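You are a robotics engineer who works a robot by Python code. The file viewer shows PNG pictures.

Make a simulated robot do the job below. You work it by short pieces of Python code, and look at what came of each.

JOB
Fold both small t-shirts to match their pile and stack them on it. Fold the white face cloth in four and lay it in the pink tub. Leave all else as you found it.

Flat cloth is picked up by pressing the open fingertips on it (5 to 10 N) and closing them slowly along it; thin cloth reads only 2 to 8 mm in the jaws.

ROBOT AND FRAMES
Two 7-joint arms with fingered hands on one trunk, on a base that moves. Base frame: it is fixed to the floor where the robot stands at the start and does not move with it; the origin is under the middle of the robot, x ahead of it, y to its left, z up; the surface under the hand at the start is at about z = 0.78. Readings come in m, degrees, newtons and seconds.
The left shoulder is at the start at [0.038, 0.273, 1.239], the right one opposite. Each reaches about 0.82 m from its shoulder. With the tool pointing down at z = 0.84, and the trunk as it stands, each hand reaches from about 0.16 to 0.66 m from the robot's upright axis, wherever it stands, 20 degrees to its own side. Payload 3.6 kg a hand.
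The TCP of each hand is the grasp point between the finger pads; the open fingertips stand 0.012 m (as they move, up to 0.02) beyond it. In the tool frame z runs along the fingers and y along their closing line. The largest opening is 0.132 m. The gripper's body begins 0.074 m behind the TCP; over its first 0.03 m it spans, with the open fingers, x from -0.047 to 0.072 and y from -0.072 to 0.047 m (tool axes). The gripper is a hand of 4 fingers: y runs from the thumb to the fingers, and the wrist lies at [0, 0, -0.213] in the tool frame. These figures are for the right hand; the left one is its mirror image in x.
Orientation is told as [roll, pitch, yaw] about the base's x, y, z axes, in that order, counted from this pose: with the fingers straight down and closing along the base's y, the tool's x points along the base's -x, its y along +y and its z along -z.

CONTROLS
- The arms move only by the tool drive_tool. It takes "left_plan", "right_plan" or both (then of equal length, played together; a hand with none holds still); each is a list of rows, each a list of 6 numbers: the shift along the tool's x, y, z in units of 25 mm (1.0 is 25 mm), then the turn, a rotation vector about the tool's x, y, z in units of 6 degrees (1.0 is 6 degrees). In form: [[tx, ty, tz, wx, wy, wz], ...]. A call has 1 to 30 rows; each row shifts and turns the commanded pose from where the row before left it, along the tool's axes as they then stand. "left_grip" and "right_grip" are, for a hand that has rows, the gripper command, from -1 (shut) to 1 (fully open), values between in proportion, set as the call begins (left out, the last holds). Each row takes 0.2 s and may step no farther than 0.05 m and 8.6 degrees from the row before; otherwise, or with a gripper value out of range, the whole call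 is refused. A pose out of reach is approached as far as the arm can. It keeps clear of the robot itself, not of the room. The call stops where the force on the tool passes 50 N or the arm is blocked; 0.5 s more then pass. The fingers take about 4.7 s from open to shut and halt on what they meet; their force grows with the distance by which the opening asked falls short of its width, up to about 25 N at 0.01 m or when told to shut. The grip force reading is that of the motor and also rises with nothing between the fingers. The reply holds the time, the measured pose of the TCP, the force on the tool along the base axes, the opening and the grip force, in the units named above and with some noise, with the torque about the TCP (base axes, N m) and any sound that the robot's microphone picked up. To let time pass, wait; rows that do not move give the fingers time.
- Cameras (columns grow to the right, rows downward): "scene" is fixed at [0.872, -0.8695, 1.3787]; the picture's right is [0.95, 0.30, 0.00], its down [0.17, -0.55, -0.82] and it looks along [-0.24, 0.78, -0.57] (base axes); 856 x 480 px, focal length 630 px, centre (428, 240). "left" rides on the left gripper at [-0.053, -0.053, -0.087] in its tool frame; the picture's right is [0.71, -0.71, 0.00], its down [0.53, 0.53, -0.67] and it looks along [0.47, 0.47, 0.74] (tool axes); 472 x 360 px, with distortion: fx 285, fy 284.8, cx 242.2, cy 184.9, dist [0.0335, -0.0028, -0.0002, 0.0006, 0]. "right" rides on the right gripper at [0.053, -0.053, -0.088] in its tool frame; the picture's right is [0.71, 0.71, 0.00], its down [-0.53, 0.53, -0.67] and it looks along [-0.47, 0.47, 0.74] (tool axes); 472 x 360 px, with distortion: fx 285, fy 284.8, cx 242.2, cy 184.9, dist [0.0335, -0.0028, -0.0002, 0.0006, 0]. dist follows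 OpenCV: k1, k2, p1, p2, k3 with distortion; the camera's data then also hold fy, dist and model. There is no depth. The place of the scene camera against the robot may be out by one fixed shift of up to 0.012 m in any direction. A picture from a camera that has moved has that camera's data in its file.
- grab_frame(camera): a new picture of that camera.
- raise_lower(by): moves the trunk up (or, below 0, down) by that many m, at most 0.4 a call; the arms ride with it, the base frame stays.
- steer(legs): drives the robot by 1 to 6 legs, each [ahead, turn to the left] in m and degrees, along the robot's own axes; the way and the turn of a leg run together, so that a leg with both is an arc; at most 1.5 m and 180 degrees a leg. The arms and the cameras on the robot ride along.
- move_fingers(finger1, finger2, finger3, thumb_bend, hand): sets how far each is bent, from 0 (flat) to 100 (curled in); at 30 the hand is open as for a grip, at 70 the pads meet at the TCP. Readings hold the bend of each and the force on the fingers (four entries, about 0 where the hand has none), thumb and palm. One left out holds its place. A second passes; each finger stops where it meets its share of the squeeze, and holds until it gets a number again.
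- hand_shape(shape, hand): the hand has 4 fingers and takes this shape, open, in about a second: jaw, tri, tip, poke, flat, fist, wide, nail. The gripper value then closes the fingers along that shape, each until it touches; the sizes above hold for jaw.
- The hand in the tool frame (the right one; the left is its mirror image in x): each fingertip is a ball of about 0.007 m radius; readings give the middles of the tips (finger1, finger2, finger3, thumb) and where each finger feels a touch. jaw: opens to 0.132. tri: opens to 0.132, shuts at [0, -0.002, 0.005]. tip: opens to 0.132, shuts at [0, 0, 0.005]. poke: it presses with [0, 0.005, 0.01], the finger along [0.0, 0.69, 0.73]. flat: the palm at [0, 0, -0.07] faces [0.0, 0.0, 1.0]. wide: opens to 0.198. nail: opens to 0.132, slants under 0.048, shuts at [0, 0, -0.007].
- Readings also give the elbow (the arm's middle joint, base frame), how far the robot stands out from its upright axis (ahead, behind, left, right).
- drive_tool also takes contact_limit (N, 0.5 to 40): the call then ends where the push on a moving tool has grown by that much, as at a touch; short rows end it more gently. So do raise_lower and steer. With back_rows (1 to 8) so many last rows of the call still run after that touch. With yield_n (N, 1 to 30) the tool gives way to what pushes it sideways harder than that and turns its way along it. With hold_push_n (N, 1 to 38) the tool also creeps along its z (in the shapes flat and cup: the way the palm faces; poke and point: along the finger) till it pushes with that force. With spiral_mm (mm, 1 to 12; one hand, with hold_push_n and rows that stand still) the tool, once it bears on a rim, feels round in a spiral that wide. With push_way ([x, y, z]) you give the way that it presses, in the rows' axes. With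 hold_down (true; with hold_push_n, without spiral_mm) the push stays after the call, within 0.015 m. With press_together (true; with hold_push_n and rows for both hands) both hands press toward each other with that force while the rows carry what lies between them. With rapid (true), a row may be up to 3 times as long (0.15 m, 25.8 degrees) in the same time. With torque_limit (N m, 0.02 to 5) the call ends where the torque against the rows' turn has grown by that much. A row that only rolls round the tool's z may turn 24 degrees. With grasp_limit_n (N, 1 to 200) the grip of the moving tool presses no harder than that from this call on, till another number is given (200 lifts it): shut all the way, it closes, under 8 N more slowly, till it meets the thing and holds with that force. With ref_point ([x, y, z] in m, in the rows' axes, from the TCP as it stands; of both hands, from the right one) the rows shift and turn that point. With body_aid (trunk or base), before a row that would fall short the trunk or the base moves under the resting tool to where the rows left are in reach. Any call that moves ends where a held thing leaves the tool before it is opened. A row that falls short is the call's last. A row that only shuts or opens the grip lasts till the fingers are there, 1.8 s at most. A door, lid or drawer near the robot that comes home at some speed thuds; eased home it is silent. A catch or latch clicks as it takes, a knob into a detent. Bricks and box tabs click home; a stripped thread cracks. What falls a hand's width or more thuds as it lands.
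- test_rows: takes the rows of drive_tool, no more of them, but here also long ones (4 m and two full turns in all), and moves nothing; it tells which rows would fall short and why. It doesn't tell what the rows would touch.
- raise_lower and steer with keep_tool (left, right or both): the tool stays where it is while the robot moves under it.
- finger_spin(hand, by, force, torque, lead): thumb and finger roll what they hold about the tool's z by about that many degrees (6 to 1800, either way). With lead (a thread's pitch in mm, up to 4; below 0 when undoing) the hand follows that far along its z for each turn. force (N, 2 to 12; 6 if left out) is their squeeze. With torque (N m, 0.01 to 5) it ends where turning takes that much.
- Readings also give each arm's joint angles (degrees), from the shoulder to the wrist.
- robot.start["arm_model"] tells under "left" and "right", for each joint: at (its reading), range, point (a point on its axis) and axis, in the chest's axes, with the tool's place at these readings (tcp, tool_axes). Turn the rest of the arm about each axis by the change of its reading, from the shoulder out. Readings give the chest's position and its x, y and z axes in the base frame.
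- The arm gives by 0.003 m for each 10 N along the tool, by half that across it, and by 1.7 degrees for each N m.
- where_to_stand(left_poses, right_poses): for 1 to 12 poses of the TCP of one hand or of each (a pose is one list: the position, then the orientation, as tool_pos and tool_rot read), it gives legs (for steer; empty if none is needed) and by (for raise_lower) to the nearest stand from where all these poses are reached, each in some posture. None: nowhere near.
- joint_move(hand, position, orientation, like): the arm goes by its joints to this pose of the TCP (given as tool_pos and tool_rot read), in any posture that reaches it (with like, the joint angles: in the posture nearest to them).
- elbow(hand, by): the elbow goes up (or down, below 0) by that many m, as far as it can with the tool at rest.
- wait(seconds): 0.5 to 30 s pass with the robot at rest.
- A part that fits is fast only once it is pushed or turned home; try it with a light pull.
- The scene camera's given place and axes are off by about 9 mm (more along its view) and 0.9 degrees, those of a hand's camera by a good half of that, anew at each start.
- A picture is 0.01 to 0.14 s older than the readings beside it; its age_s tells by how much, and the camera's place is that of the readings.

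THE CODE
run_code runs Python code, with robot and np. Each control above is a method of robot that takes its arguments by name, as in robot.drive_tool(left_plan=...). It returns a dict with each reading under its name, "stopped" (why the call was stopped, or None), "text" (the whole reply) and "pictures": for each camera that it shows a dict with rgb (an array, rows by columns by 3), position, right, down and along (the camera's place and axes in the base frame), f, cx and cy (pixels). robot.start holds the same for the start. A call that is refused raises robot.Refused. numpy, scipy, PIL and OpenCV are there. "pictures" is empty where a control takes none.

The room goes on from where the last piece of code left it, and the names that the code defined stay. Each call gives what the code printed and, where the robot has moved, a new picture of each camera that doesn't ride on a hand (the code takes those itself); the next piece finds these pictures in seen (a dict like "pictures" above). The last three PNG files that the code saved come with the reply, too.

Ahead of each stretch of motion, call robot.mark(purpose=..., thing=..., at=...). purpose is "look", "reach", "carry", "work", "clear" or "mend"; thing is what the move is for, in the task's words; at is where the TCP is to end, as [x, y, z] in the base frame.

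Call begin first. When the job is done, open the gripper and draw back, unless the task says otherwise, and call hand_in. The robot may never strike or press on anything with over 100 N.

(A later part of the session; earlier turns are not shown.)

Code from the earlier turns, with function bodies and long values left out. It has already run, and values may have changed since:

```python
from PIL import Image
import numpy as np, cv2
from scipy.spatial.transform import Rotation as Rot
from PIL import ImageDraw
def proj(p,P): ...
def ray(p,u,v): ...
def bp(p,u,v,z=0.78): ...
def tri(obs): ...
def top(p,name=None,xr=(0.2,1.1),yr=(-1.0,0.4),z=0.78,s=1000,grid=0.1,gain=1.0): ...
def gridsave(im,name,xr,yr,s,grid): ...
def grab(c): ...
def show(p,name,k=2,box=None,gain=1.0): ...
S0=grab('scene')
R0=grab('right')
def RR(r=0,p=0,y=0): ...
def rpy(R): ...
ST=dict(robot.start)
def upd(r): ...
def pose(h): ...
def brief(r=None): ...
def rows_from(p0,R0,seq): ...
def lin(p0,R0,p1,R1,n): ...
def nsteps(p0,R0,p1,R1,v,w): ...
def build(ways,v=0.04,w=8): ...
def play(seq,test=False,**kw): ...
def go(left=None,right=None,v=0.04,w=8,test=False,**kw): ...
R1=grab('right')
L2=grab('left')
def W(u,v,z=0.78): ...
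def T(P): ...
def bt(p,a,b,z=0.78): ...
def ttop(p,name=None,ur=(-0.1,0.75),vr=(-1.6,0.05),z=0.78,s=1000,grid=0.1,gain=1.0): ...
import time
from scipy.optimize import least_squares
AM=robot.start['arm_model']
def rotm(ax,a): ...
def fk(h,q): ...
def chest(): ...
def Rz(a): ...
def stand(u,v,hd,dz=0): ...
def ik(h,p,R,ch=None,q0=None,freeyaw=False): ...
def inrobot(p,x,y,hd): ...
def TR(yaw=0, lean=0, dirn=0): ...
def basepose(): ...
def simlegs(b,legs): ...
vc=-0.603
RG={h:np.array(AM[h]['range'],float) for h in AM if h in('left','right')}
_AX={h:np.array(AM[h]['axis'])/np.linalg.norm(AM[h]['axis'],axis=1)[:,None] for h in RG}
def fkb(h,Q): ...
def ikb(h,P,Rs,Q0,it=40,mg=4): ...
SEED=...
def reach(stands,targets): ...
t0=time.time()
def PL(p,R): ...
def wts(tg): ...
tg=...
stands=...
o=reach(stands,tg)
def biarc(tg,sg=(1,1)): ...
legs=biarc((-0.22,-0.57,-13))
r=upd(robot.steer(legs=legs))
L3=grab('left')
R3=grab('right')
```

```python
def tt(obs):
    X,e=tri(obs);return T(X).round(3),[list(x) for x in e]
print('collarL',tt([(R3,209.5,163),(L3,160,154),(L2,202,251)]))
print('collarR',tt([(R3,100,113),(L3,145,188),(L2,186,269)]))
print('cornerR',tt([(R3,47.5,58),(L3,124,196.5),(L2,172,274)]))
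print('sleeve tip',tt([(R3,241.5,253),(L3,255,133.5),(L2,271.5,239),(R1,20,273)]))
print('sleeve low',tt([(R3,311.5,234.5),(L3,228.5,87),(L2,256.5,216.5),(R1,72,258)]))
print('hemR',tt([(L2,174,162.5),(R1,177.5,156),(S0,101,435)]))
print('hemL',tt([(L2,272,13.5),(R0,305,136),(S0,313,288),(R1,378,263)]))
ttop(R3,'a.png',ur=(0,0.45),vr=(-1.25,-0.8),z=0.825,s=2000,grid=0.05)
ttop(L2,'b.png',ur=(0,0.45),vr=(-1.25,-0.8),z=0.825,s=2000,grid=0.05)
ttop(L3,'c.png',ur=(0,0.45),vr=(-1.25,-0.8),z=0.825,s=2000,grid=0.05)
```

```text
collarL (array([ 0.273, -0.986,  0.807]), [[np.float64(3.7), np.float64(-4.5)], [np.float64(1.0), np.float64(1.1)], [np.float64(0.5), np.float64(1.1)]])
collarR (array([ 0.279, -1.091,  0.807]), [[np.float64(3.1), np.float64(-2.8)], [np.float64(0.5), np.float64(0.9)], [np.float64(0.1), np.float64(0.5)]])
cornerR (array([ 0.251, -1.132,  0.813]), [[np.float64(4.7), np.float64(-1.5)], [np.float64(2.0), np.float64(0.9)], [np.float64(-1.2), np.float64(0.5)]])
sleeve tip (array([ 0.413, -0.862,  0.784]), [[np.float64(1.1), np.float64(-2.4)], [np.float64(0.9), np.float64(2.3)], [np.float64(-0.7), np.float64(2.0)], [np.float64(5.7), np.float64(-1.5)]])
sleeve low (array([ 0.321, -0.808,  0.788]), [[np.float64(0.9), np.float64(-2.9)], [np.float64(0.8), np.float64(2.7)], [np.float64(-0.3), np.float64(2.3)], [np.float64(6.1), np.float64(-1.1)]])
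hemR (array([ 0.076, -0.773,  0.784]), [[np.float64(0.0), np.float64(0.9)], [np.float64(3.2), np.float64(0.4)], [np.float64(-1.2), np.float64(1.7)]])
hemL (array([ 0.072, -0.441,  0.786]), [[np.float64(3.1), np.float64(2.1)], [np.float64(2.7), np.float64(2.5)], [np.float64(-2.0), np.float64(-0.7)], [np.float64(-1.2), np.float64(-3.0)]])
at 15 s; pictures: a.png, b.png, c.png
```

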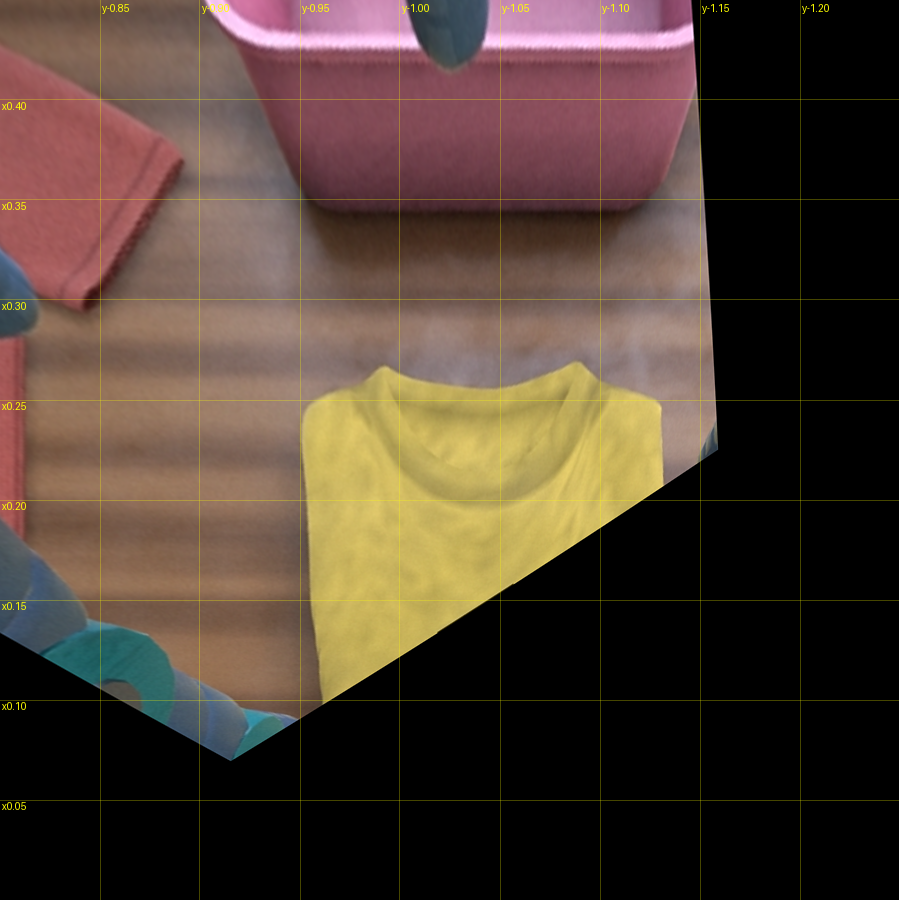

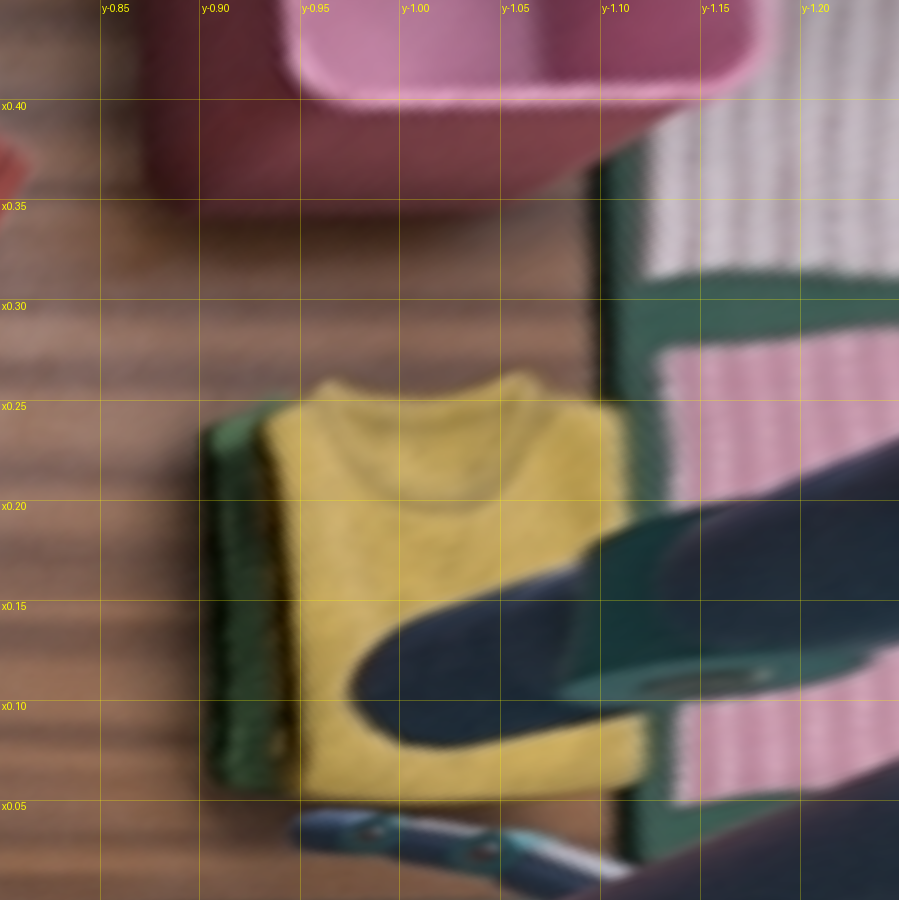

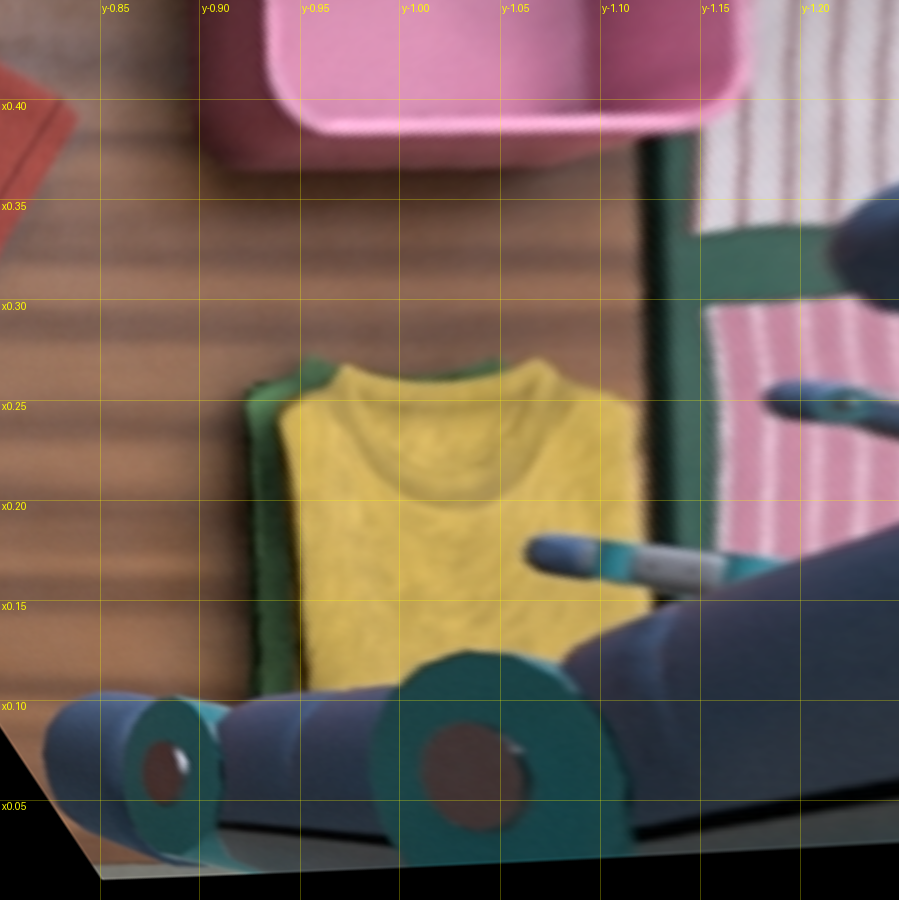

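```python
def tips(h,st=None):
    st=st or ST
    return np.array(st[h+'_tool_pos'])+np.array(st[h+'_fingertips'])@RR(*st[h+'_tool_rot']).T
def crops(items,name,half=20,k=8):
    ims=[]
    for p,P in items:
        uv=proj(p,P);c=np.round(uv).astype(int)
        I=Image.fromarray(np.clip(p['rgb']*1.3,0,255).astype(np.uint8)).crop((c[0]-half,c[1]-half,c[0]+half,c[1]+half)).resize((2*half*k,2*half*k),Image.BICUBIC)
        D=ImageDraw.Draw(I);q=(uv-c+half+0.5)*k;rad=0.007*p['f']/((P-p['position'])@p['along'])*k
        D.ellipse([q[0]-rad,q[1]-rad,q[0]+rad,q[1]+rad],outline=(255,255,0));D.text((2,2),str(uv.round(1)),fill=(255,255,0));ims.append(I)
    n=len(ims);w=2*half*k;out=Image.new('RGB',(w*min(n,4),w*((n+3)//4)))
    for i,I in enumerate(ims): out.paste(I,(i%4*w,i//4*w))
    out.save(name)
S3=grab('scene');ST3=dict(ST)
crops([(S3,P) for P in tips('left')]+[(S0,P) for P in tips('right',robot.start)]+[(S0,P) for P in tips('left',robot.start)],'a.png')
crops([(L3,P) for P in tips('left')]+[(R3,P) for P in tips('right')],'b.png',half=40,k=4)
```

```text
at 15 s; pictures: a.png, b.png
```

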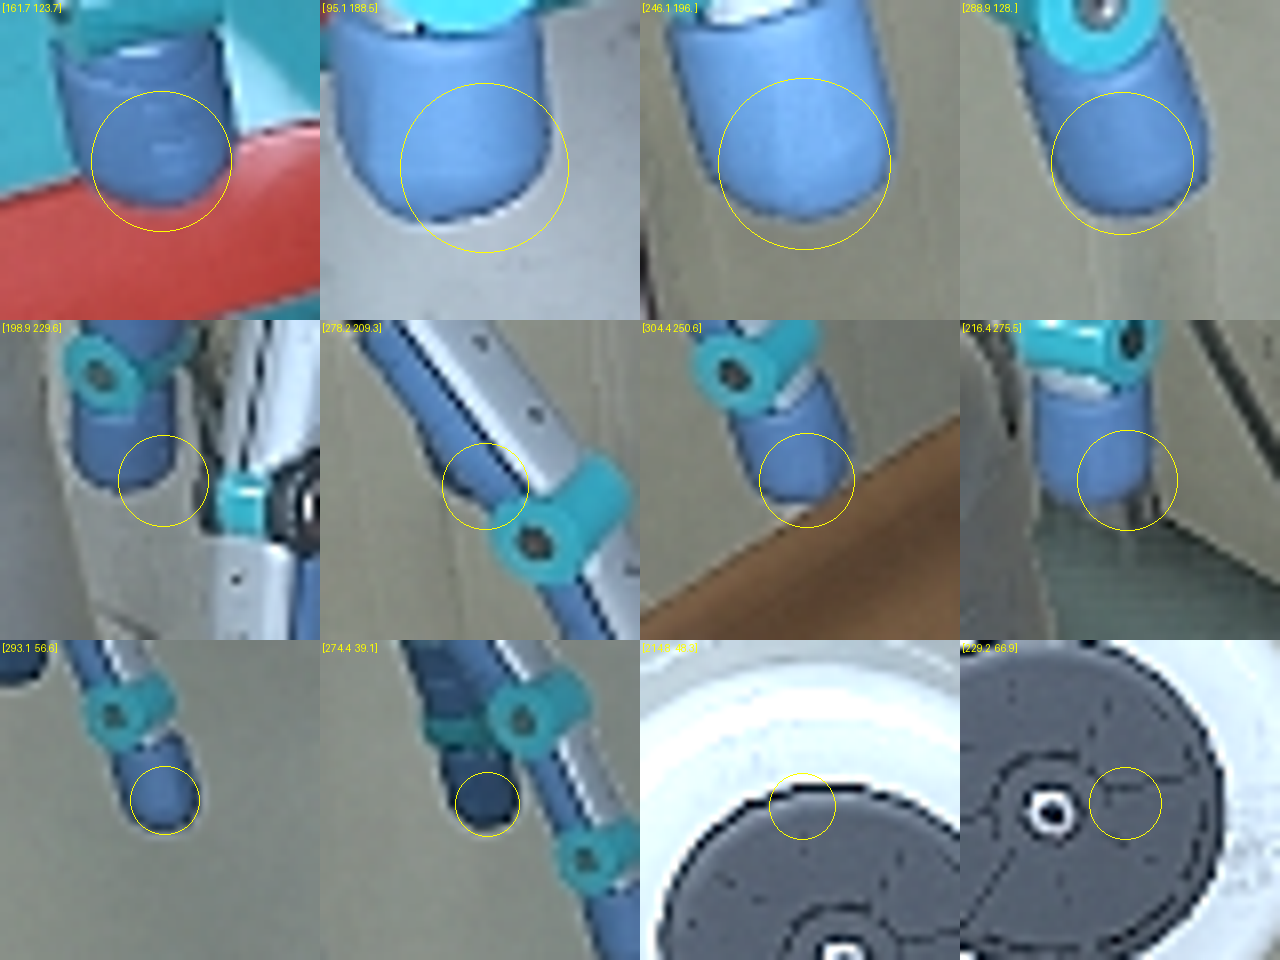

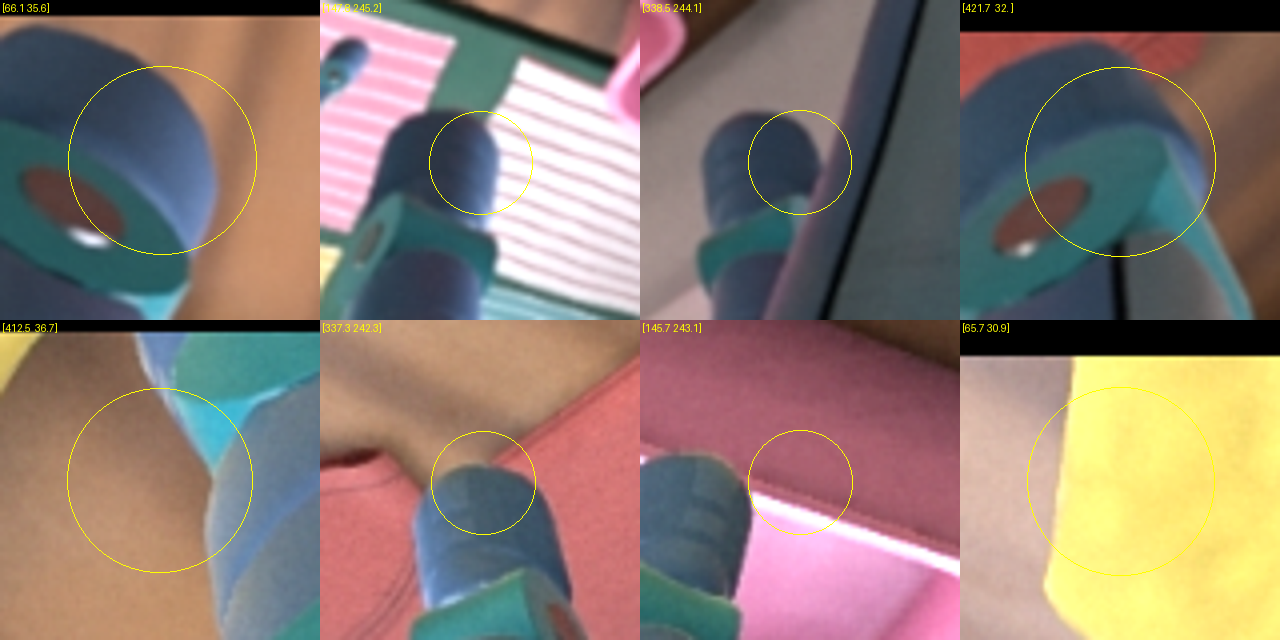

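```python
def corr(p,c):
    q=dict(p);A=np.array([p['right'],p['down'],p['along']]).T
    q['position']=np.array(p['position'])+A@c[:3]
    B=A@Rot.from_rotvec(c[3:]).as_matrix();q['right'],q['down'],q['along']=B.T
    return q
cams={'S0':(S0,0),'S3':(S3,0),'L2':(L2,1),'L3':(L3,1),'R0':(R0,2),'R1':(R1,2),'R3':(R3,2)}
feat=[[('R3',209.5,163),('L3',160,154),('L2',202,251)],[('R3',100,113),('L3',145,188),('L2',186,269)],
 [('R3',241.5,253),('L3',255,133.5),('L2',271.5,239),('R1',20,273)],[('R3',311.5,234.5),('L3',228.5,87),('L2',256.5,216.5),('R1',72,258)],
 [('L2',174,162.5),('R1',177.5,156),('S0',101,435)],[('L2',272,13.5),('R0',305,136),('S0',313,288),('R1',378,263)],
 [('S0',459,367),('R0',104,212)],[('S0',467,345),('R0',130,229),('R1',287,327)],[('S0',548,351),('R1',280,347)],
 [('R3',340,238),('L3',246.5,73),('L2',269.5,209.5)],[('S0',549,320),('R0',146.5,280)],[('S0',448,164),('R0',385,316)]]
feat=feat[:-1]
tl=tips('left',ST3);tr=tips('right',ST3);tr0=tips('right',robot.start);tl0=tips('left',robot.start)
known=[('L3',tl[1],138,246,2),('L3',tl[2],328.5,245.6,2),('L3',tl[0],45,30,8),('L3',tl[3],409,30,8),('R3',tr[1],338.5,253.5,2),('R3',tr[2],118,251.5,2),
 ('S3',tl[0],160.5,121.5,3),('S3',tl[1],90.5,185.5,3),('S3',tl[2],245.5,194,3),('S3',tl[3],289.3,126.5,3),
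 ('S0',tr0[0],194.2,226.5,2),('S0',tr0[2],303.3,249,2),('S0',tr0[3],212.5,274,2),('S0',tl0[0],292.3,56.3,2),('S0',tl0[1],274,38.8,2)]
X0=np.array([tri([(cams[c][0],a,b) for c,a,b in f])[0] for f in feat])
names=list(cams)
def res(x):
    C=x[:18].reshape(3,6);D=x[18:18+6*len(names)].reshape(-1,6);X=x[18+6*len(names):].reshape(-1,3)
    cc={k:corr(cams[k][0],C[cams[k][1]]) for k in cams}
    cw={k:(cc[k] if k[0]=='S' else corr(cc[k],D[i])) for i,k in enumerate(names)}
    r=[]
    for f,P in zip(feat,X):
        for c,a,b in f: r+=list((proj(cw[c],P)-[a,b])/1.0)
    for c,P,a,b,s in known: r+=list((proj(cc[c],P)-[a,b])/s)
    r+=list((C/np.array([[.006,.006,.015,.01,.01,.01],[.004,.004,.012,.006,.006,.006],[.004,.004,.012,.006,.006,.006]])).ravel())
    r+=list((D/np.array([.002,.002,.002,.003,.003,.003])).ravel())
    r+=list((X[2:10,2]-X[2:10,2].mean())/0.0015)
    return np.array(r)
s=least_squares(res,np.r_[np.zeros(18+6*len(names)),X0.ravel()],x_scale=0.01)
CC=s.x[:18].reshape(3,6);print(np.c_[CC[:,:3]*1000,np.degrees(CC[:,3:])].round(2));print(s.cost,np.abs(s.fun).max())
for P in s.x[18+6*len(names):].reshape(-1,3): print(T(P).round(4))
print(s.fun.round(1))
```

```text
[[-1.33  0.91  4.35  0.04  0.17 -0.32]
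 [ 5.01 -0.16  0.32  0.09  0.05 -0.02]
 [ 6.63 -1.01 19.54 -0.22 -0.32 -0.1 ]]
67.53592363685092 4.475835886280237
[ 0.2768 -0.9802  0.8081]
[ 0.2797 -1.0782  0.8095]
[ 0.4166 -0.8562  0.7793]
[ 0.3268 -0.8036  0.7812]
[ 0.0768 -0.7671  0.7807]
[ 0.0744 -0.437   0.7809]
[ 0.3339 -0.4301  0.7788]
[ 0.322  -0.3935  0.7812]
[ 0.4112 -0.3353  0.7805]
[ 0.3276 -0.7622  0.78  ]
[ 0.3822 -0.2795  0.7793]
[ 0.9 -1.   0.9  1.5  0.8  1.4 -0.1  0.1 -0.3 -0.5  0.4  0.1  1.3 -0.5
  0.8  1.3 -0.5  0.5 -0.3  0.2  1.6 -2.1  1.8  2.2  0.3  0.5  0.2  0.1
 -0.8 -1.  -0.6  0.2  0.4  0.1  1.5  0.4  0.2 -0.4 -0.5  0.5  0.7 -0.3
 -0.7 -0.  -0.3  1.   0.1  0.5  0.2  0.1  0.3 -0.2  0.1 -0.1 -0.1 -0.3
 -4.3  4.3 -2.8 -4.5 -2.1 -1.8  0.1 -0.2 -0.1 -0.3 -0.1  0.1  0.3 -0.3
  0.3  0.7 -0.6  0.4  0.1 -0.8  0.5  0.4 -0.3 -0.4  0.3 -0.2 -0.4 -0.2
 -0.4 -0.4  1.2  0.7 -0.3  0.3  0.7  0.1  0.  -0.8 -0.1 -0.8 -0.2  0.2
  0.3  0.1  0.3 -0.6  1.3 -0.   0.   0.3  0.1 -0.1  1.7 -0.3  1.6 -0.6
 -0.9 -0.3  0.   0.   0.   0.   0.  -0.   0.   0.  -0.  -0.  -0.   0.
  0.4 -0.  -0.1 -0.1 -0.4  0.6  0.1 -0.5 -0.8  0.3  0.4 -0.5 -0.   0.5
 -0.5 -0.3 -0.1 -0.4  0.  -0.1 -0.6  0.3  0.1 -0.6 -0.4  0.2  0.8 -0.5
 -0.7  1.1 -0.7  0.6  0.3  0.4 -1.   0.6  0.1 -0.2]
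at 15 s; pictures: none, as the robot has not moved
```

```python
feat=feat[:10];X0=X0[:10]
s=least_squares(res,np.r_[np.zeros(18+6*len(names)),X0.ravel()],x_scale=0.01)
CC=s.x[:18].reshape(3,6);print(np.c_[CC[:,:3]*1000,np.degrees(CC[:,3:])].round(2));print(s.cost,np.abs(s.fun).max())
for P in s.x[18+6*len(names):].reshape(-1,3): print(T(P).round(4))
def grab(c):
    return corr(robot.grab_frame(camera=c)['pictures'][c],CC[['scene','left','right'].index(c)])
S=grab('scene')
ttop(S,'a.png',ur=(-0.05,0.72),vr=(-0.95,0.05),z=0.783,s=1500,gain=1.4)
print([bt(S,*uv) for uv in [(448,164),(822,299),(0,448),(757,480)]])
# test of approach with the trunk 0.08 lower is emulated by aiming 0.08 higher
dz=0.08
go(left=[(W(0.38,vc+0.225,0.86+dz),TR(180)),(W(0.38,vc+0.225,0.795+dz),None),(W(0.38,vc+0.09,0.92+dz),TR(180,10,30)),(W(0.38,vc-0.045,0.82+dz),TR(180,15,45))],
   right=[(W(0.095,vc+0.15,0.86+dz),TR(0)),(W(0.095,vc+0.15,0.795+dz),None),(W(0.095,vc+0.09,0.85+dz),TR(0,10,90)),(W(0.095,vc+0.03,0.81+dz),TR(0,20,90))],test=True,v=0.08,w=20)
```

```text
[[-1.31  0.93  4.43  0.03  0.17 -0.3 ]
 [ 5.02 -0.17  0.32  0.09  0.05 -0.02]
 [ 6.63 -1.07 19.49 -0.23 -0.32 -0.1 ]]
67.42585864858441 4.477092790955595
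[ 0.2768 -0.9803  0.8082]
[ 0.2796 -1.0782  0.8096]
[ 0.4165 -0.8562  0.7794]
[ 0.3268 -0.8037  0.7813]
[ 0.0767 -0.7671  0.7808]
[ 0.0744 -0.437   0.781 ]
[ 0.3339 -0.4301  0.7789]
[ 0.322  -0.3935  0.7812]
[ 0.4112 -0.3354  0.7806]
[ 0.3276 -0.7622  0.7801]
[array([1.5e-03, 4.0e-04, 7.8e-01]), array([0.6744, 0.0054, 0.78  ]), array([ 0.0038, -0.8453,  0.78  ]), array([ 0.6812, -0.3674,  0.78  ])]
right hand would fall short: row 8, 9, 10, 11 (row 8: the arm would meet the robot's body; short by 0.074 m and 2.0 degrees; another posture of the arm reaches the last pose; with body_aid the robot looks for a place from which the rows are in reach)
left fingertips at the last pose, as now bent (base frame): [[0.643, -0.506, 0.882], [0.686, -0.6, 0.883], [0.777, -0.559, 0.909], [0.734, -0.465, 0.909]]
right fingertips at the last pose, as now bent (base frame): [[0.4, -0.336, 0.886], [0.491, -0.298, 0.911], [0.535, -0.386, 0.886], [0.443, -0.425, 0.862]]
at 15 s; pictures: scene, a.png
```

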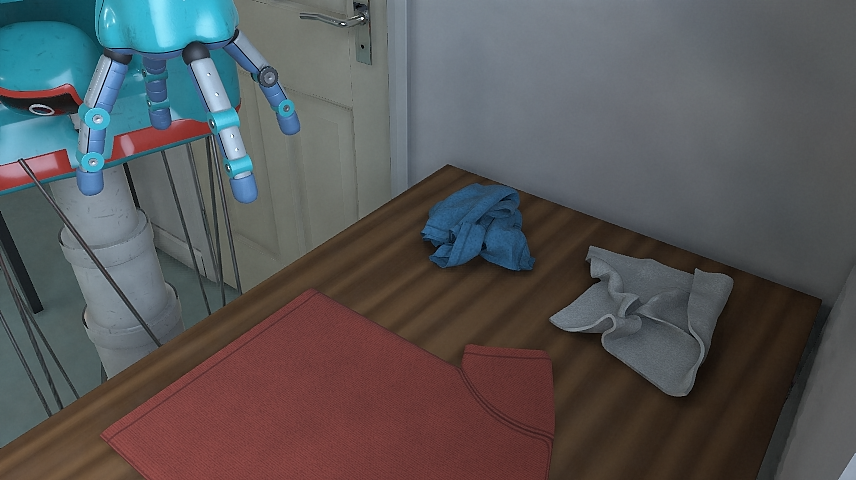

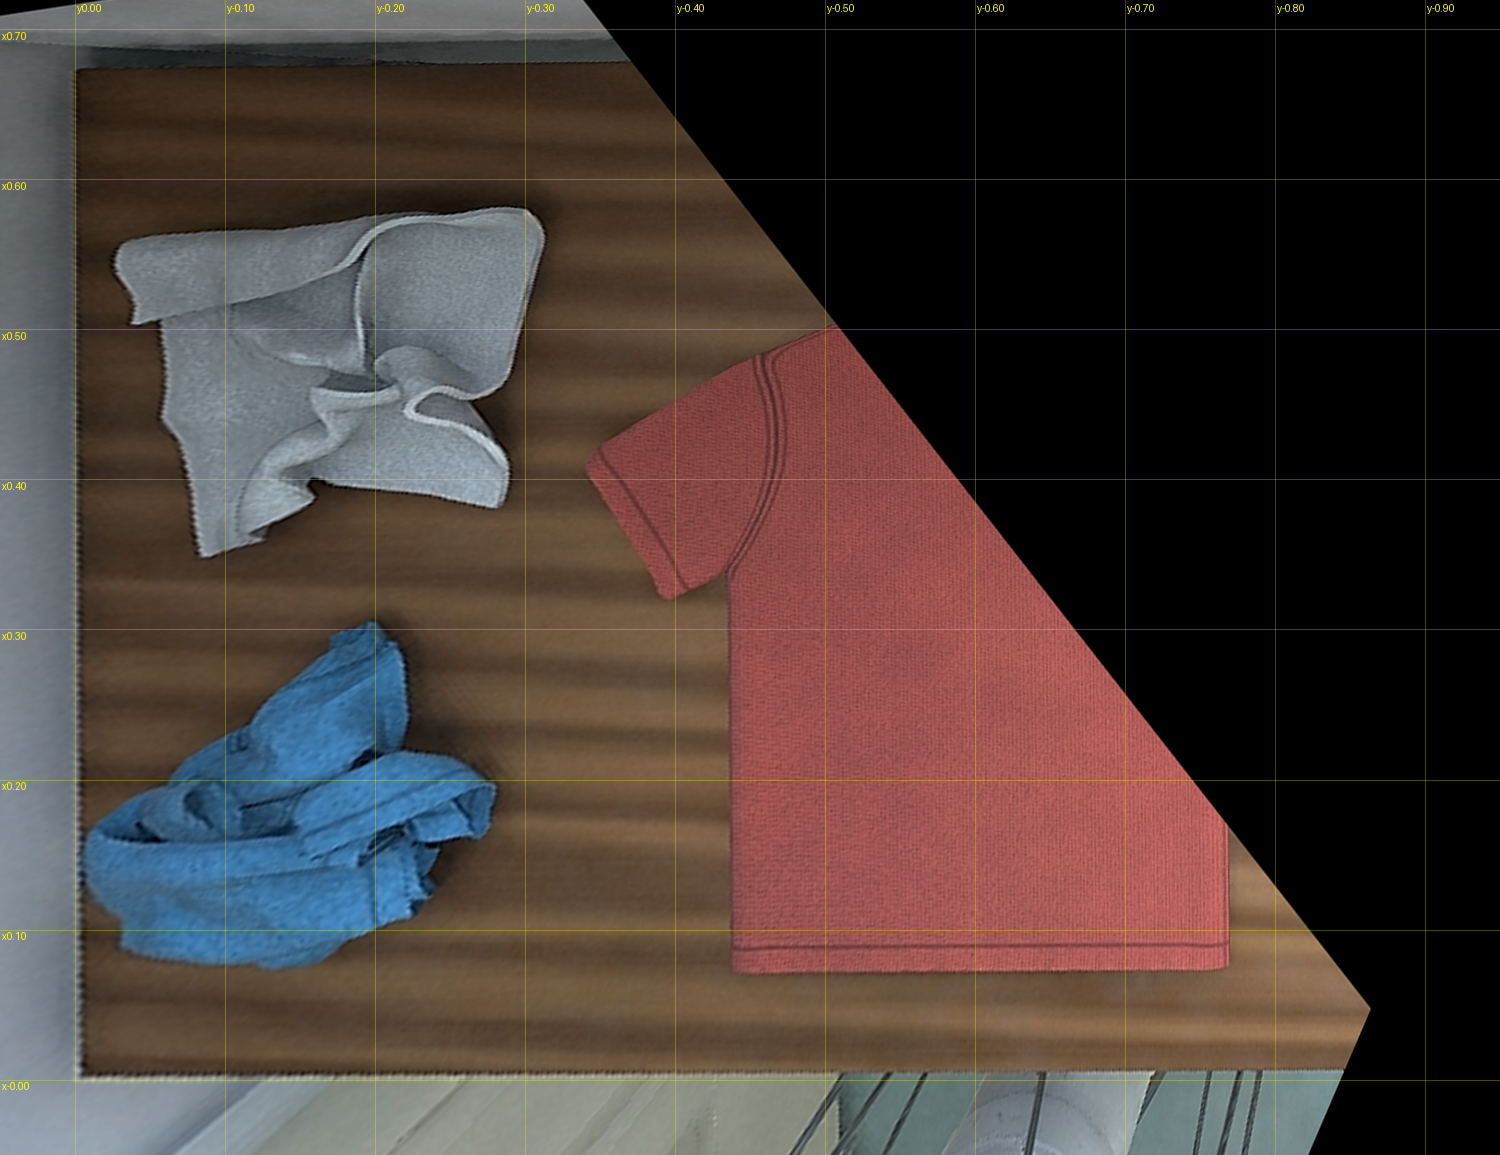

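```python
def emu(st,ways,v=0.07,w=20,verbose=False):
    cs,Cs=stand(*st);b=basepose();c0,C0=stand(*b,ST['chest position'][2]-1.2065)
    M=C0@Cs.T;ww={}
    for h in ways:
        ww[h]=[(None if p is None else c0+M@(np.array(p)-cs),None if R is None else M@R) for p,R in ways[h]]
    seq=build(ww,v,w)
    n=len(next(iter(seq.values())))
    k=int(np.ceil(n/30))
    rows={h:rows_from(*pose(h),seq[h][::-1][::k][::-1]) for h in seq}
    t=robot.test_rows(**{h+'_plan':rows[h] for h in rows})['text']
    t=' | '.join(l.split('; another')[0].split('; with body')[0] for l in t.split('\n') if 'fingertips' not in l)
    return '(%d rows) '%len(rows[h])+t
def foldL(lr=0,ld=90):
    return dict(left=[(W(0.38,vc+0.225,0.86),TR(180)),(W(0.38,vc+0.225,0.795),None),(W(0.38,vc+0.09,0.92),TR(180,10,30)),(W(0.38,vc-0.045,0.82),TR(180,15,45))],
   right=[(W(0.095,vc+0.15,0.86),TR(0,lr,ld)),(W(0.095,vc+0.15,0.795),None),(W(0.095,vc+0.09,0.85),TR(0,15,90)),(W(0.095,vc+0.03,0.81),TR(0,20,90))])
b=basepose()
for st in [(b[0],b[1],b[2],0),(b[0],b[1],b[2],-0.04),(b[0],b[1],-3,0),(b[0],b[1],-3,-0.06),(b[0],b[1],5,-0.06),(-0.25,-0.56,-13,0),(-0.22,-0.48,-30,0),(-0.22,-0.5,-20,0),(-0.22,-0.44,-35,0),(-0.26,-0.44,-35,-0.05)]:
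    for lr in [0,10]:
        print(np.round(st,2),lr,emu(st,foldL(lr)))
```

```text
[ -0.22  -0.57 -12.9    0.  ] 0 (16 rows) left hand would fall short: row 16 (row 16: the arm would meet the robot's body; short by 0.022 m and 1.0 degrees; the last pose is in reach with the trunk moved by -0.05 m | right hand would fall short: row 9, 10, 11, 12 (row 9: the arm would meet the robot's body; short by 0.064 m and 2.0 degrees
[ -0.22  -0.57 -12.9    0.  ] 10 (16 rows) left hand would fall short: row 16 (row 16: the arm would meet the robot's body; short by 0.022 m and 1.0 degrees; the last pose is in reach with the trunk moved by -0.05 m | right hand would fall short: row 9, 10, 11 (row 9: the arm would meet the robot's body; short by 0.031 m and 1.0 degrees
[ -0.22  -0.57 -12.9   -0.04] 0 (16 rows) left hand would fall short: row 16 (row 16: the arm is stretched; short by 0.007 m and 0.0 degrees; the last pose is in reach with the trunk moved by -0.05 m | right hand would fall short: row 8, 9, 10, 11, 12 (row 8: the arm would meet the robot's body; short by 0.004 m and 0.0 degrees
[ -0.22  -0.57 -12.9   -0.04] 10 (16 rows) left hand would fall short: row 16 (row 16: the arm is stretched; short by 0.007 m and 0.0 degrees; the last pose is in reach with the trunk moved by -0.05 m | right hand would fall short: row 9, 10, 11 (row 9: the arm would meet the robot's body; short by 0.032 m and 1.0 degrees
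[-0.22 -0.57 -3.    0.  ] 0 (15 rows) left hand would fall short: row 14, 15 (row 14: the arm would meet the robot's body; short by 0.044 m and 2.0 degrees; no clear posture reaches the last pose from here; it does with the base 0.1 m ahead and 0.0 to the left and the trunk moved by -0.15 | right hand would fall short: row 8, 9, 10 (row 8: the arm would meet the robot's body; short by 0.031 m and 0.0 degrees
[-0.22 -0.57 -3.    0.  ] 10 (15 rows) left hand would fall short: row 14, 15 (row 14: the arm would meet the robot's body; short by 0.044 m and 2.0 degrees; no clear posture reaches the last pose from here; it does with the base 0.1 m ahead and 0.0 to the left and the trunk moved by -0.15
[-0.22 -0.57 -3.   -0.06] 0 (15 rows) left hand would fall short: row 14, 15 (row 14: the arm is stretched; short by 0.019 m and 1.0 degrees; no clear posture reaches the last pose from here; it does with the base 0.1 m ahead and 0.0 to the left and the trunk moved by -0.15; it does with the tool turned by [-28.0, -7.0, -8.0] degrees about the base axes | right hand would fall short: row 8, 9, 10 (row 8: the arm would meet the robot's body; short by 0.044 m and 0.0 degrees
[-0.22 -0.57 -3.   -0.06] 10 (15 rows) left hand would fall short: row 14, 15 (row 14: the arm is stretched; short by 0.019 m and 1.0 degrees; no clear posture reaches the last pose from here; it does with the base 0.1 m ahead and 0.0 to the left and the trunk moved by -0.15; it does with the tool turned by [-28.0, -7.0, -8.0] degrees about the base axes | right hand would fall short: row 8, 9 (row 8: the arm would meet the robot's body; short by 0.015 m and 0.0 degrees
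[-0.22 -0.57  5.   -0.06] 0 (14 rows) left hand would fall short: row 12, 13, 14 (row 12: the arm would meet the robot's body; short by 0.047 m and 2.0 degrees; no clear posture reaches the last pose from here; it does with the base 0.3 m ahead and 0.0 to the left and the trunk moved by -0.3 | right hand would fall short: row 6, 7, 8 (row 6: joint 6, 7 at its end (1 is at the shoulder); short by 0.067 m and 1.0 degrees
[-0.22 -0.57  5.   -0.06] 10 (14 rows) left hand would fall short: row 12, 13, 14 (row 12: the arm would meet the robot's body; short by 0.047 m and 2.0 degrees; no clear posture reaches the last pose from here; it does with the base 0.3 m ahead and 0.0 to the left and the trunk moved by -0.3 | right hand would fall short: row 7 (row 7: the arm would meet the robot's body; short by 0.004 m and 0.0 degrees
[ -0.25  -0.56 -13.     0.  ] 0 (15 rows) left hand would fall short: row 14, 15 (row 14: the arm is stretched; short by 0.015 m and 1.0 degrees; the last pose is in reach with the trunk moved by -0.2 m | right hand would fall short: row 8, 9, 10 (row 8: the arm would meet the robot's body; short by 0.055 m and 1.0 degrees
[ -0.25  -0.56 -13.     0.  ] 10 (15 rows) left hand would fall short: row 14, 15 (row 14: the arm is stretched; short by 0.015 m and 1.0 degrees; the last pose is in reach with the trunk moved by -0.2 m | right hand would fall short: row 8, 9, 10 (row 8: the arm would meet the robot's body; short by 0.022 m and 1.0 degrees
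[ -0.22  -0.48 -30.     0.  ] 0 (16 rows) right hand would fall short: row 9, 10, 11, 12 (row 9: the arm would meet the robot's body; short by 0.056 m and 3.0 degrees
[ -0.22  -0.48 -30.     0.  ] 10 (16 rows) right hand would fall short: row 9, 10, 11 (row 9: the arm would meet the robot's body; short by 0.027 m and 1.0 degrees
[ -0.22  -0.5  -20.     0.  ] 0 (15 rows) left hand would fall short: row 15 (row 15: the arm is stretched; short by 0.043 m and 2.0 degrees; the last pose is in reach with the trunk moved by -0.15 m | right hand would fall short: row 8, 9, 10 (row 8: the arm would meet the robot's body; short by 0.023 m and 1.0 degrees
[ -0.22  -0.5  -20.     0.  ] 10 (15 rows) left hand would fall short: row 15 (row 15: the arm is stretched; short by 0.043 m and 2.0 degrees; the last pose is in reach with the trunk moved by -0.15 m
[ -0.22  -0.44 -35.     0.  ] 0 (16 rows) left hand would fall short: row 16 (row 16: the arm is stretched; short by 0.008 m and 0.0 degrees; the last pose is in reach with the trunk moved by -0.05 m | right hand would fall short: row 9, 10, 11 (row 9: the arm would meet the robot's body; short by 0.042 m and 3.0 degrees
[ -0.22  -0.44 -35.     0.  ] 10 (16 rows) left hand would fall short: row 16 (row 16: the arm is stretched; short by 0.008 m and 0.0 degrees; the last pose is in reach with the trunk moved by -0.05 m | right hand would fall short: row 9, 10, 11 (row 9: the arm would meet the robot's body; short by 0.014 m and 1.0 degrees
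[ -0.26  -0.44 -35.    -0.05] 0 (16 rows) left hand would fall short: row 16 (row 16: the arm is stretched; short by 0.023 m and 1.0 degrees; the last pose is in reach with the trunk moved by -0.1 m | right hand would fall short: row 9, 10, 11, 12 (row 9: the arm would meet the robot's body; short by 0.059 m and 4.0 degrees
[ -0.26  -0.44 -35.    -0.05] 10 (16 rows) left hand would fall short: row 16 (row 16: the arm is stretched; short by 0.023 m and 1.0 degrees; the last pose is in reach with the trunk moved by -0.1 m | right hand would fall short: row 9, 10, 11 (row 9: the arm would meet the robot's body; short by 0.031 m and 2.0 degrees
at 15 s; pictures: scene
```

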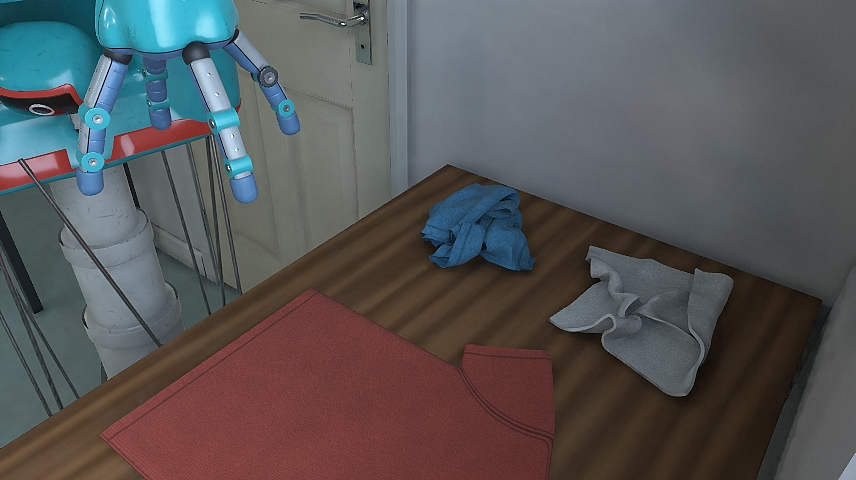

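```python
def foldL(lr=0,ld=90,uu=0.1,yw=0,ll=25,dd=10):
    return dict(left=[(W(0.38,vc+0.225,0.86),TR(180)),(W(0.38,vc+0.225,0.795),None),(W(0.38,vc+0.09,0.92),TR(180,15,dd)),(W(0.38,vc-0.045,0.82),TR(180,ll,dd))],
   right=[(W(uu,vc+0.15,0.86),TR(yw,lr,ld)),(W(uu,vc+0.15,0.795),None),(W(uu,vc+0.09,0.85),TR(yw,15,90)),(W(uu,vc+0.03,0.81),TR(yw,20,90))])
import re
def short(t): return re.sub(r'; (no clear|the last pose|it does).*?(?=\||$)',' ',t).replace('hand would fall short','').replace("the arm would meet the robot's body",'BODY')
for st in [(b[0],b[1],b[2],0),(b[0],b[1],b[2],0.05),(b[0],b[1],b[2],0.1),(b[0],b[1],-5,0),(b[0],b[1],-5,0.05)]:
    for lr,ld,uu,yw in [(0,90,0.12,90),(8,90,0.1,90),(8,135,0.1,90),(8,135,0.12,45),(15,90,0.1,90),(15,135,0.1,45),(20,90,0.1,90)]:
        print(np.round(st,2),lr,ld,uu,yw,short(emu(st,foldL(lr,ld,uu,yw))))
```

```text
[ -0.22  -0.57 -12.9    0.  ] 0 90 0.12 90 (16 rows) right : row 9, 10, 11, 12 (row 9: BODY; short by 0.062 m and 11.0 degrees
[ -0.22  -0.57 -12.9    0.  ] 8 90 0.1 90 (16 rows) right : row 9, 10, 11 (row 9: BODY; short by 0.029 m and 5.0 degrees
[ -0.22  -0.57 -12.9    0.  ] 8 135 0.1 90 (16 rows) right : row 9, 10, 11 (row 9: BODY; short by 0.042 m and 8.0 degrees
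[ -0.22  -0.57 -12.9    0.  ] 8 135 0.12 45 (16 rows) right : row 9, 10, 11, 12 (row 9: BODY; short by 0.05 m and 5.0 degrees
[ -0.22  -0.57 -12.9    0.  ] 15 90 0.1 90 (16 rows) right : row 9, 10, 11 (row 9: BODY; short by 0.004 m and 1.0 degrees
[ -0.22  -0.57 -12.9    0.  ] 15 135 0.1 45 (16 rows) right : row 9, 10, 11 (row 9: BODY; short by 0.034 m and 4.0 degrees
[ -0.22  -0.57 -12.9    0.  ] 20 90 0.1 90 (16 rows) every row is in reach
[ -0.22  -0.57 -12.9    0.05] 0 90 0.12 90 (16 rows) right : row 8, 9, 10, 11, 12 (row 8: BODY; short by 0.005 m and 1.0 degrees
[ -0.22  -0.57 -12.9    0.05] 8 90 0.1 90 (16 rows) right : row 9, 10, 11, 12 (row 9: BODY; short by 0.038 m and 7.0 degrees
[ -0.22  -0.57 -12.9    0.05] 8 135 0.1 90 (16 rows) right : row 9, 10, 11, 12 (row 9: BODY; short by 0.051 m and 9.0 degrees
[ -0.22  -0.57 -12.9    0.05] 8 135 0.12 45 (16 rows) right : row 9, 10, 11, 12 (row 9: BODY; short by 0.06 m and 6.0 degrees
[ -0.22  -0.57 -12.9    0.05] 15 90 0.1 90 (16 rows) right : row 9, 10, 11 (row 9: BODY; short by 0.014 m and 2.0 degrees
[ -0.22  -0.57 -12.9    0.05] 15 135 0.1 45 (16 rows) right : row 9, 10, 11, 12 (row 9: BODY; short by 0.043 m and 4.0 degrees
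[ -0.22  -0.57 -12.9    0.05] 20 90 0.1 90 (16 rows) right : row 10, 11 (row 10: BODY; short by 0.049 m and 0.0 degrees
[ -0.22  -0.57 -12.9    0.1 ] 0 90 0.12 90 (16 rows) left : row 16 (row 16: BODY; short by 0.02 m and 1.0 degrees | right : row 8, 9, 10, 11, 12 (row 8: BODY; short by 0.018 m and 3.0 degrees
[ -0.22  -0.57 -12.9    0.1 ] 8 90 0.1 90 (16 rows) left : row 16 (row 16: BODY; short by 0.02 m and 1.0 degrees | right : row 9, 10, 11, 12 (row 9: BODY; short by 0.051 m and 9.0 degrees
[ -0.22  -0.57 -12.9    0.1 ] 8 135 0.1 90 (16 rows) left : row 16 (row 16: BODY; short by 0.02 m and 1.0 degrees | right : row 9, 10, 11, 12 (row 9: BODY; short by 0.063 m and 11.0 degrees
[ -0.22  -0.57 -12.9    0.1 ] 8 135 0.12 45 (16 rows) left : row 16 (row 16: BODY; short by 0.02 m and 1.0 degrees | right : row 8, 9, 10, 11, 12 (row 8: BODY; short by 0.008 m and 1.0 degrees
[ -0.22  -0.57 -12.9    0.1 ] 15 90 0.1 90 (16 rows) left : row 16 (row 16: BODY; short by 0.02 m and 1.0 degrees | right : row 9, 10, 11, 12 (row 9: BODY; short by 0.026 m and 5.0 degrees
[ -0.22  -0.57 -12.9    0.1 ] 15 135 0.1 45 (16 rows) left : row 16 (row 16: BODY; short by 0.02 m and 1.0 degrees | right : row 9, 10, 11, 12 (row 9: BODY; short by 0.059 m and 6.0 degrees
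[ -0.22  -0.57 -12.9    0.1 ] 20 90 0.1 90 (16 rows) left : row 16 (row 16: BODY; short by 0.02 m and 1.0 degrees | right : row 9, 10, 11 (row 9: BODY; short by 0.011 m and 2.0 degrees
[-0.22 -0.57 -5.    0.  ] 0 90 0.12 90 (15 rows) left : row 15 (row 15: BODY; short by 0.019 m and 1.0 degrees | right : row 8, 9, 10 (row 8: BODY; short by 0.016 m and 3.0 degrees
[-0.22 -0.57 -5.    0.  ] 8 90 0.1 90 (15 rows) left : row 15 (row 15: BODY; short by 0.019 m and 1.0 degrees 
[-0.22 -0.57 -5.    0.  ] 8 135 0.1 90 (15 rows) left : row 15 (row 15: BODY; short by 0.019 m and 1.0 degrees | right : row 9 (row 9: BODY; short by 0.042 m and 0.0 degrees
[-0.22 -0.57 -5.    0.  ] 8 135 0.12 45 (15 rows) left : row 15 (row 15: BODY; short by 0.019 m and 1.0 degrees | right : row 9 (row 9: BODY; short by 0.05 m and 0.0 degrees
[-0.22 -0.57 -5.    0.  ] 15 90 0.1 90 (15 rows) left : row 15 (row 15: BODY; short by 0.019 m and 1.0 degrees 
[-0.22 -0.57 -5.    0.  ] 15 135 0.1 45 (15 rows) left : row 15 (row 15: BODY; short by 0.019 m and 1.0 degrees 
[-0.22 -0.57 -5.    0.  ] 20 90 0.1 90 (15 rows) left : row 15 (row 15: BODY; short by 0.019 m and 1.0 degrees 
[-0.22 -0.57 -5.    0.05] 0 90 0.12 90 (15 rows) left : row 15 (row 15: BODY; short by 0.055 m and 4.0 degrees | right : row 8, 9, 10 (row 8: BODY; short by 0.026 m and 5.0 degrees
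[-0.22 -0.57 -5.    0.05] 8 90 0.1 90 (15 rows) left : row 15 (row 15: BODY; short by 0.055 m and 4.0 degrees | right : row 9 (row 9: BODY; short by 0.037 m and 0.0 degrees
[-0.22 -0.57 -5.    0.05] 8 135 0.1 90 (15 rows) left : row 15 (row 15: BODY; short by 0.055 m and 4.0 degrees | right : row 8, 9, 10 (row 8: BODY; short by 0.007 m and 1.0 degrees
[-0.22 -0.57 -5.    0.05] 8 135 0.12 45 (15 rows) left : row 15 (row 15: BODY; short by 0.055 m and 4.0 degrees | right : row 8, 9, 10 (row 8: BODY; short by 0.014 m and 1.0 degrees
[-0.22 -0.57 -5.    0.05] 15 90 0.1 90 (15 rows) left : row 15 (row 15: BODY; short by 0.055 m and 4.0 degrees 
[-0.22 -0.57 -5.    0.05] 15 135 0.1 45 (15 rows) left : row 15 (row 15: BODY; short by 0.055 m and 4.0 degrees | right : row 9 (row 9: BODY; short by 0.053 m and 0.0 degrees
[-0.22 -0.57 -5.    0.05] 20 90 0.1 90 (15 rows) left : row 15 (row 15: BODY; short by 0.055 m and 4.0 degrees
at 15 s; pictures: scene
```

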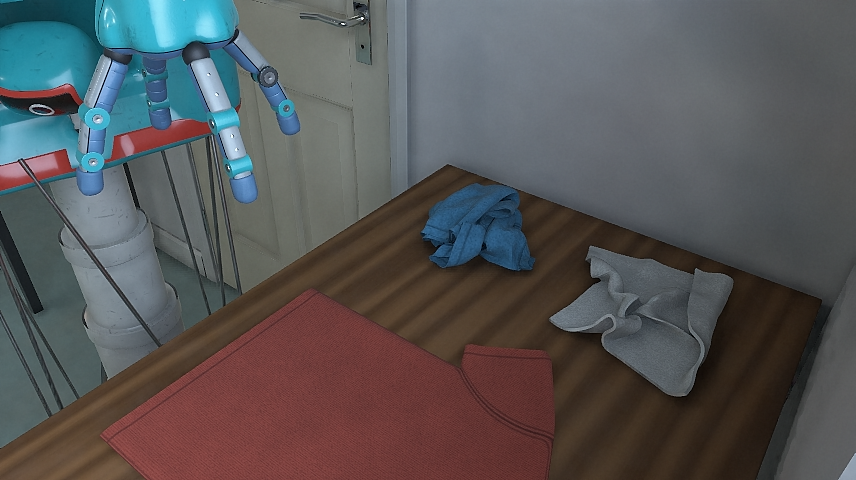

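```python
def sidefold(sg,lr=0,hv=0.15,uu=0.1,uf=0.375,ll=25,dd=-15,yn=90,lf=0):
    far='left' if sg>0 else 'right';near='right' if sg>0 else 'left'
    Yf=180 if sg>0 else 0; Yn=yn if sg>0 else 180-yn
    return {far:[(W(uf,vc+sg*0.225,0.86),TR(Yf,lf,0)),(W(uf,vc+sg*0.225,0.792),None),(W(uf,vc+sg*0.09,0.92),TR(Yf,15,0)),(W(uf,vc-sg*0.045,0.82),TR(Yf,ll,sg*dd))],
     near:[(W(uu,vc+sg*hv,0.86),TR(Yn,lr,sg*90)),(W(uu,vc+sg*hv,0.792),None),(W(uu,vc+sg*0.09,0.85),TR(Yn,15,sg*90)),(W(uu,vc+sg*(0.18-hv),0.81),TR(Yn,20,sg*90))]}
for st in [(-0.18,vc,0,0),(-0.18,vc,0,-0.06),(-0.16,vc,0,0),(-0.16,vc,0,-0.05)]:
    for lr,hv in [(0,0.15),(7,0.15),(0,0.135)]:
        for sg in [1,-1]: print(np.round(st,2),sg,lr,hv,short(emu(st,sidefold(sg,lr,hv))))
for hd in [3,6,9]:
    st=(-0.18,vc,hd,-0.03);print(st,short(emu(st,sidefold(1,0,0.15))))
```

```text
[-0.18 -0.6   0.    0.  ] 1 0 0.15 (15 rows) right : row 8, 9, 10 (row 8: BODY; short by 0.017 m and 3.0 degrees
[-0.18 -0.6   0.    0.  ] -1 0 0.15 (13 rows) left : row 6, 7, 8 (row 6: BODY; short by 0.034 m and 8.0 degrees
[-0.18 -0.6   0.    0.  ] 1 7 0.15 (15 rows) right : row 9 (row 9: BODY; short by 0.007 m and 0.0 degrees
[-0.18 -0.6   0.    0.  ] -1 7 0.15 (13 rows) left : row 7 (row 7: BODY; short by 0.01 m and 0.0 degrees
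[-0.18 -0.6   0.    0.  ] 1 0 0.135 (15 rows) right : row 9 (row 9: BODY; short by 0.065 m and 0.0 degrees
[-0.18 -0.6   0.    0.  ] -1 0 0.135 (13 rows) left : row 7 (row 7: BODY; short by 0.068 m and 0.0 degrees
[-0.18 -0.6   0.   -0.06] 1 0 0.15 (15 rows) right : row 8, 9 (row 8: BODY; short by 0.011 m and 2.0 degrees
[-0.18 -0.6   0.   -0.06] -1 0 0.15 (13 rows) left : row 6, 7 (row 6: BODY; short by 0.02 m and 5.0 degrees
[-0.18 -0.6   0.   -0.06] 1 7 0.15 (15 rows) every row is in reach
[-0.18 -0.6   0.   -0.06] -1 7 0.15 (13 rows) every row is in reach
[-0.18 -0.6   0.   -0.06] 1 0 0.135 (15 rows) right : row 9 (row 9: BODY; short by 0.01 m and 0.0 degrees
[-0.18 -0.6   0.   -0.06] -1 0 0.135 (13 rows) left : row 7 (row 7: BODY; short by 0.011 m and 0.0 degrees
[-0.16 -0.6   0.    0.  ] 1 0 0.15 (15 rows) right : row 8, 9, 10 (row 8: BODY; short by 0.02 m and 3.0 degrees
[-0.16 -0.6   0.    0.  ] -1 0 0.15 (13 rows) left : row 6, 7, 8 (row 6: BODY; short by 0.035 m and 8.0 degrees
[-0.16 -0.6   0.    0.  ] 1 7 0.15 (15 rows) right : row 9 (row 9: BODY; short by 0.016 m and 0.0 degrees
[-0.16 -0.6   0.    0.  ] -1 7 0.15 (13 rows) left : row 7 (row 7: BODY; short by 0.023 m and 0.0 degrees
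[-0.16 -0.6   0.    0.  ] 1 0 0.135 (15 rows) right : row 8, 9 (row 8: BODY; short by 0.004 m and 1.0 degrees
[-0.16 -0.6   0.    0.  ] -1 0 0.135 (13 rows) left : row 6, 7 (row 6: BODY; short by 0.012 m and 3.0 degrees
[-0.16 -0.6   0.   -0.05] 1 0 0.15 (15 rows) right : row 8, 9 (row 8: BODY; short by 0.015 m and 3.0 degrees
[-0.16 -0.6   0.   -0.05] -1 0 0.15 (13 rows) left : row 6, 7 (row 6: BODY; short by 0.029 m and 7.0 degrees
[-0.16 -0.6   0.   -0.05] 1 7 0.15 (15 rows) every row is in reach
[-0.16 -0.6   0.   -0.05] -1 7 0.15 (13 rows) every row is in reach
[-0.16 -0.6   0.   -0.05] 1 0 0.135 (15 rows) right : row 9 (row 9: BODY; short by 0.043 m and 0.0 degrees
[-0.16 -0.6   0.   -0.05] -1 0 0.135 (13 rows) left : row 7 (row 7: BODY; short by 0.044 m and 0.0 degrees
(-0.18, -0.603, 3, -0.03) (15 rows) right : row 9 (row 9: BODY; short by 0.034 m and 0.0 degrees
(-0.18, -0.603, 6, -0.03) (15 rows) every row is in reach
(-0.18, -0.603, 9, -0.03) (14 rows) left : row 14 (row 14: BODY; short by 0.009 m and 1.0 degrees
at 15 s; pictures: scene
```

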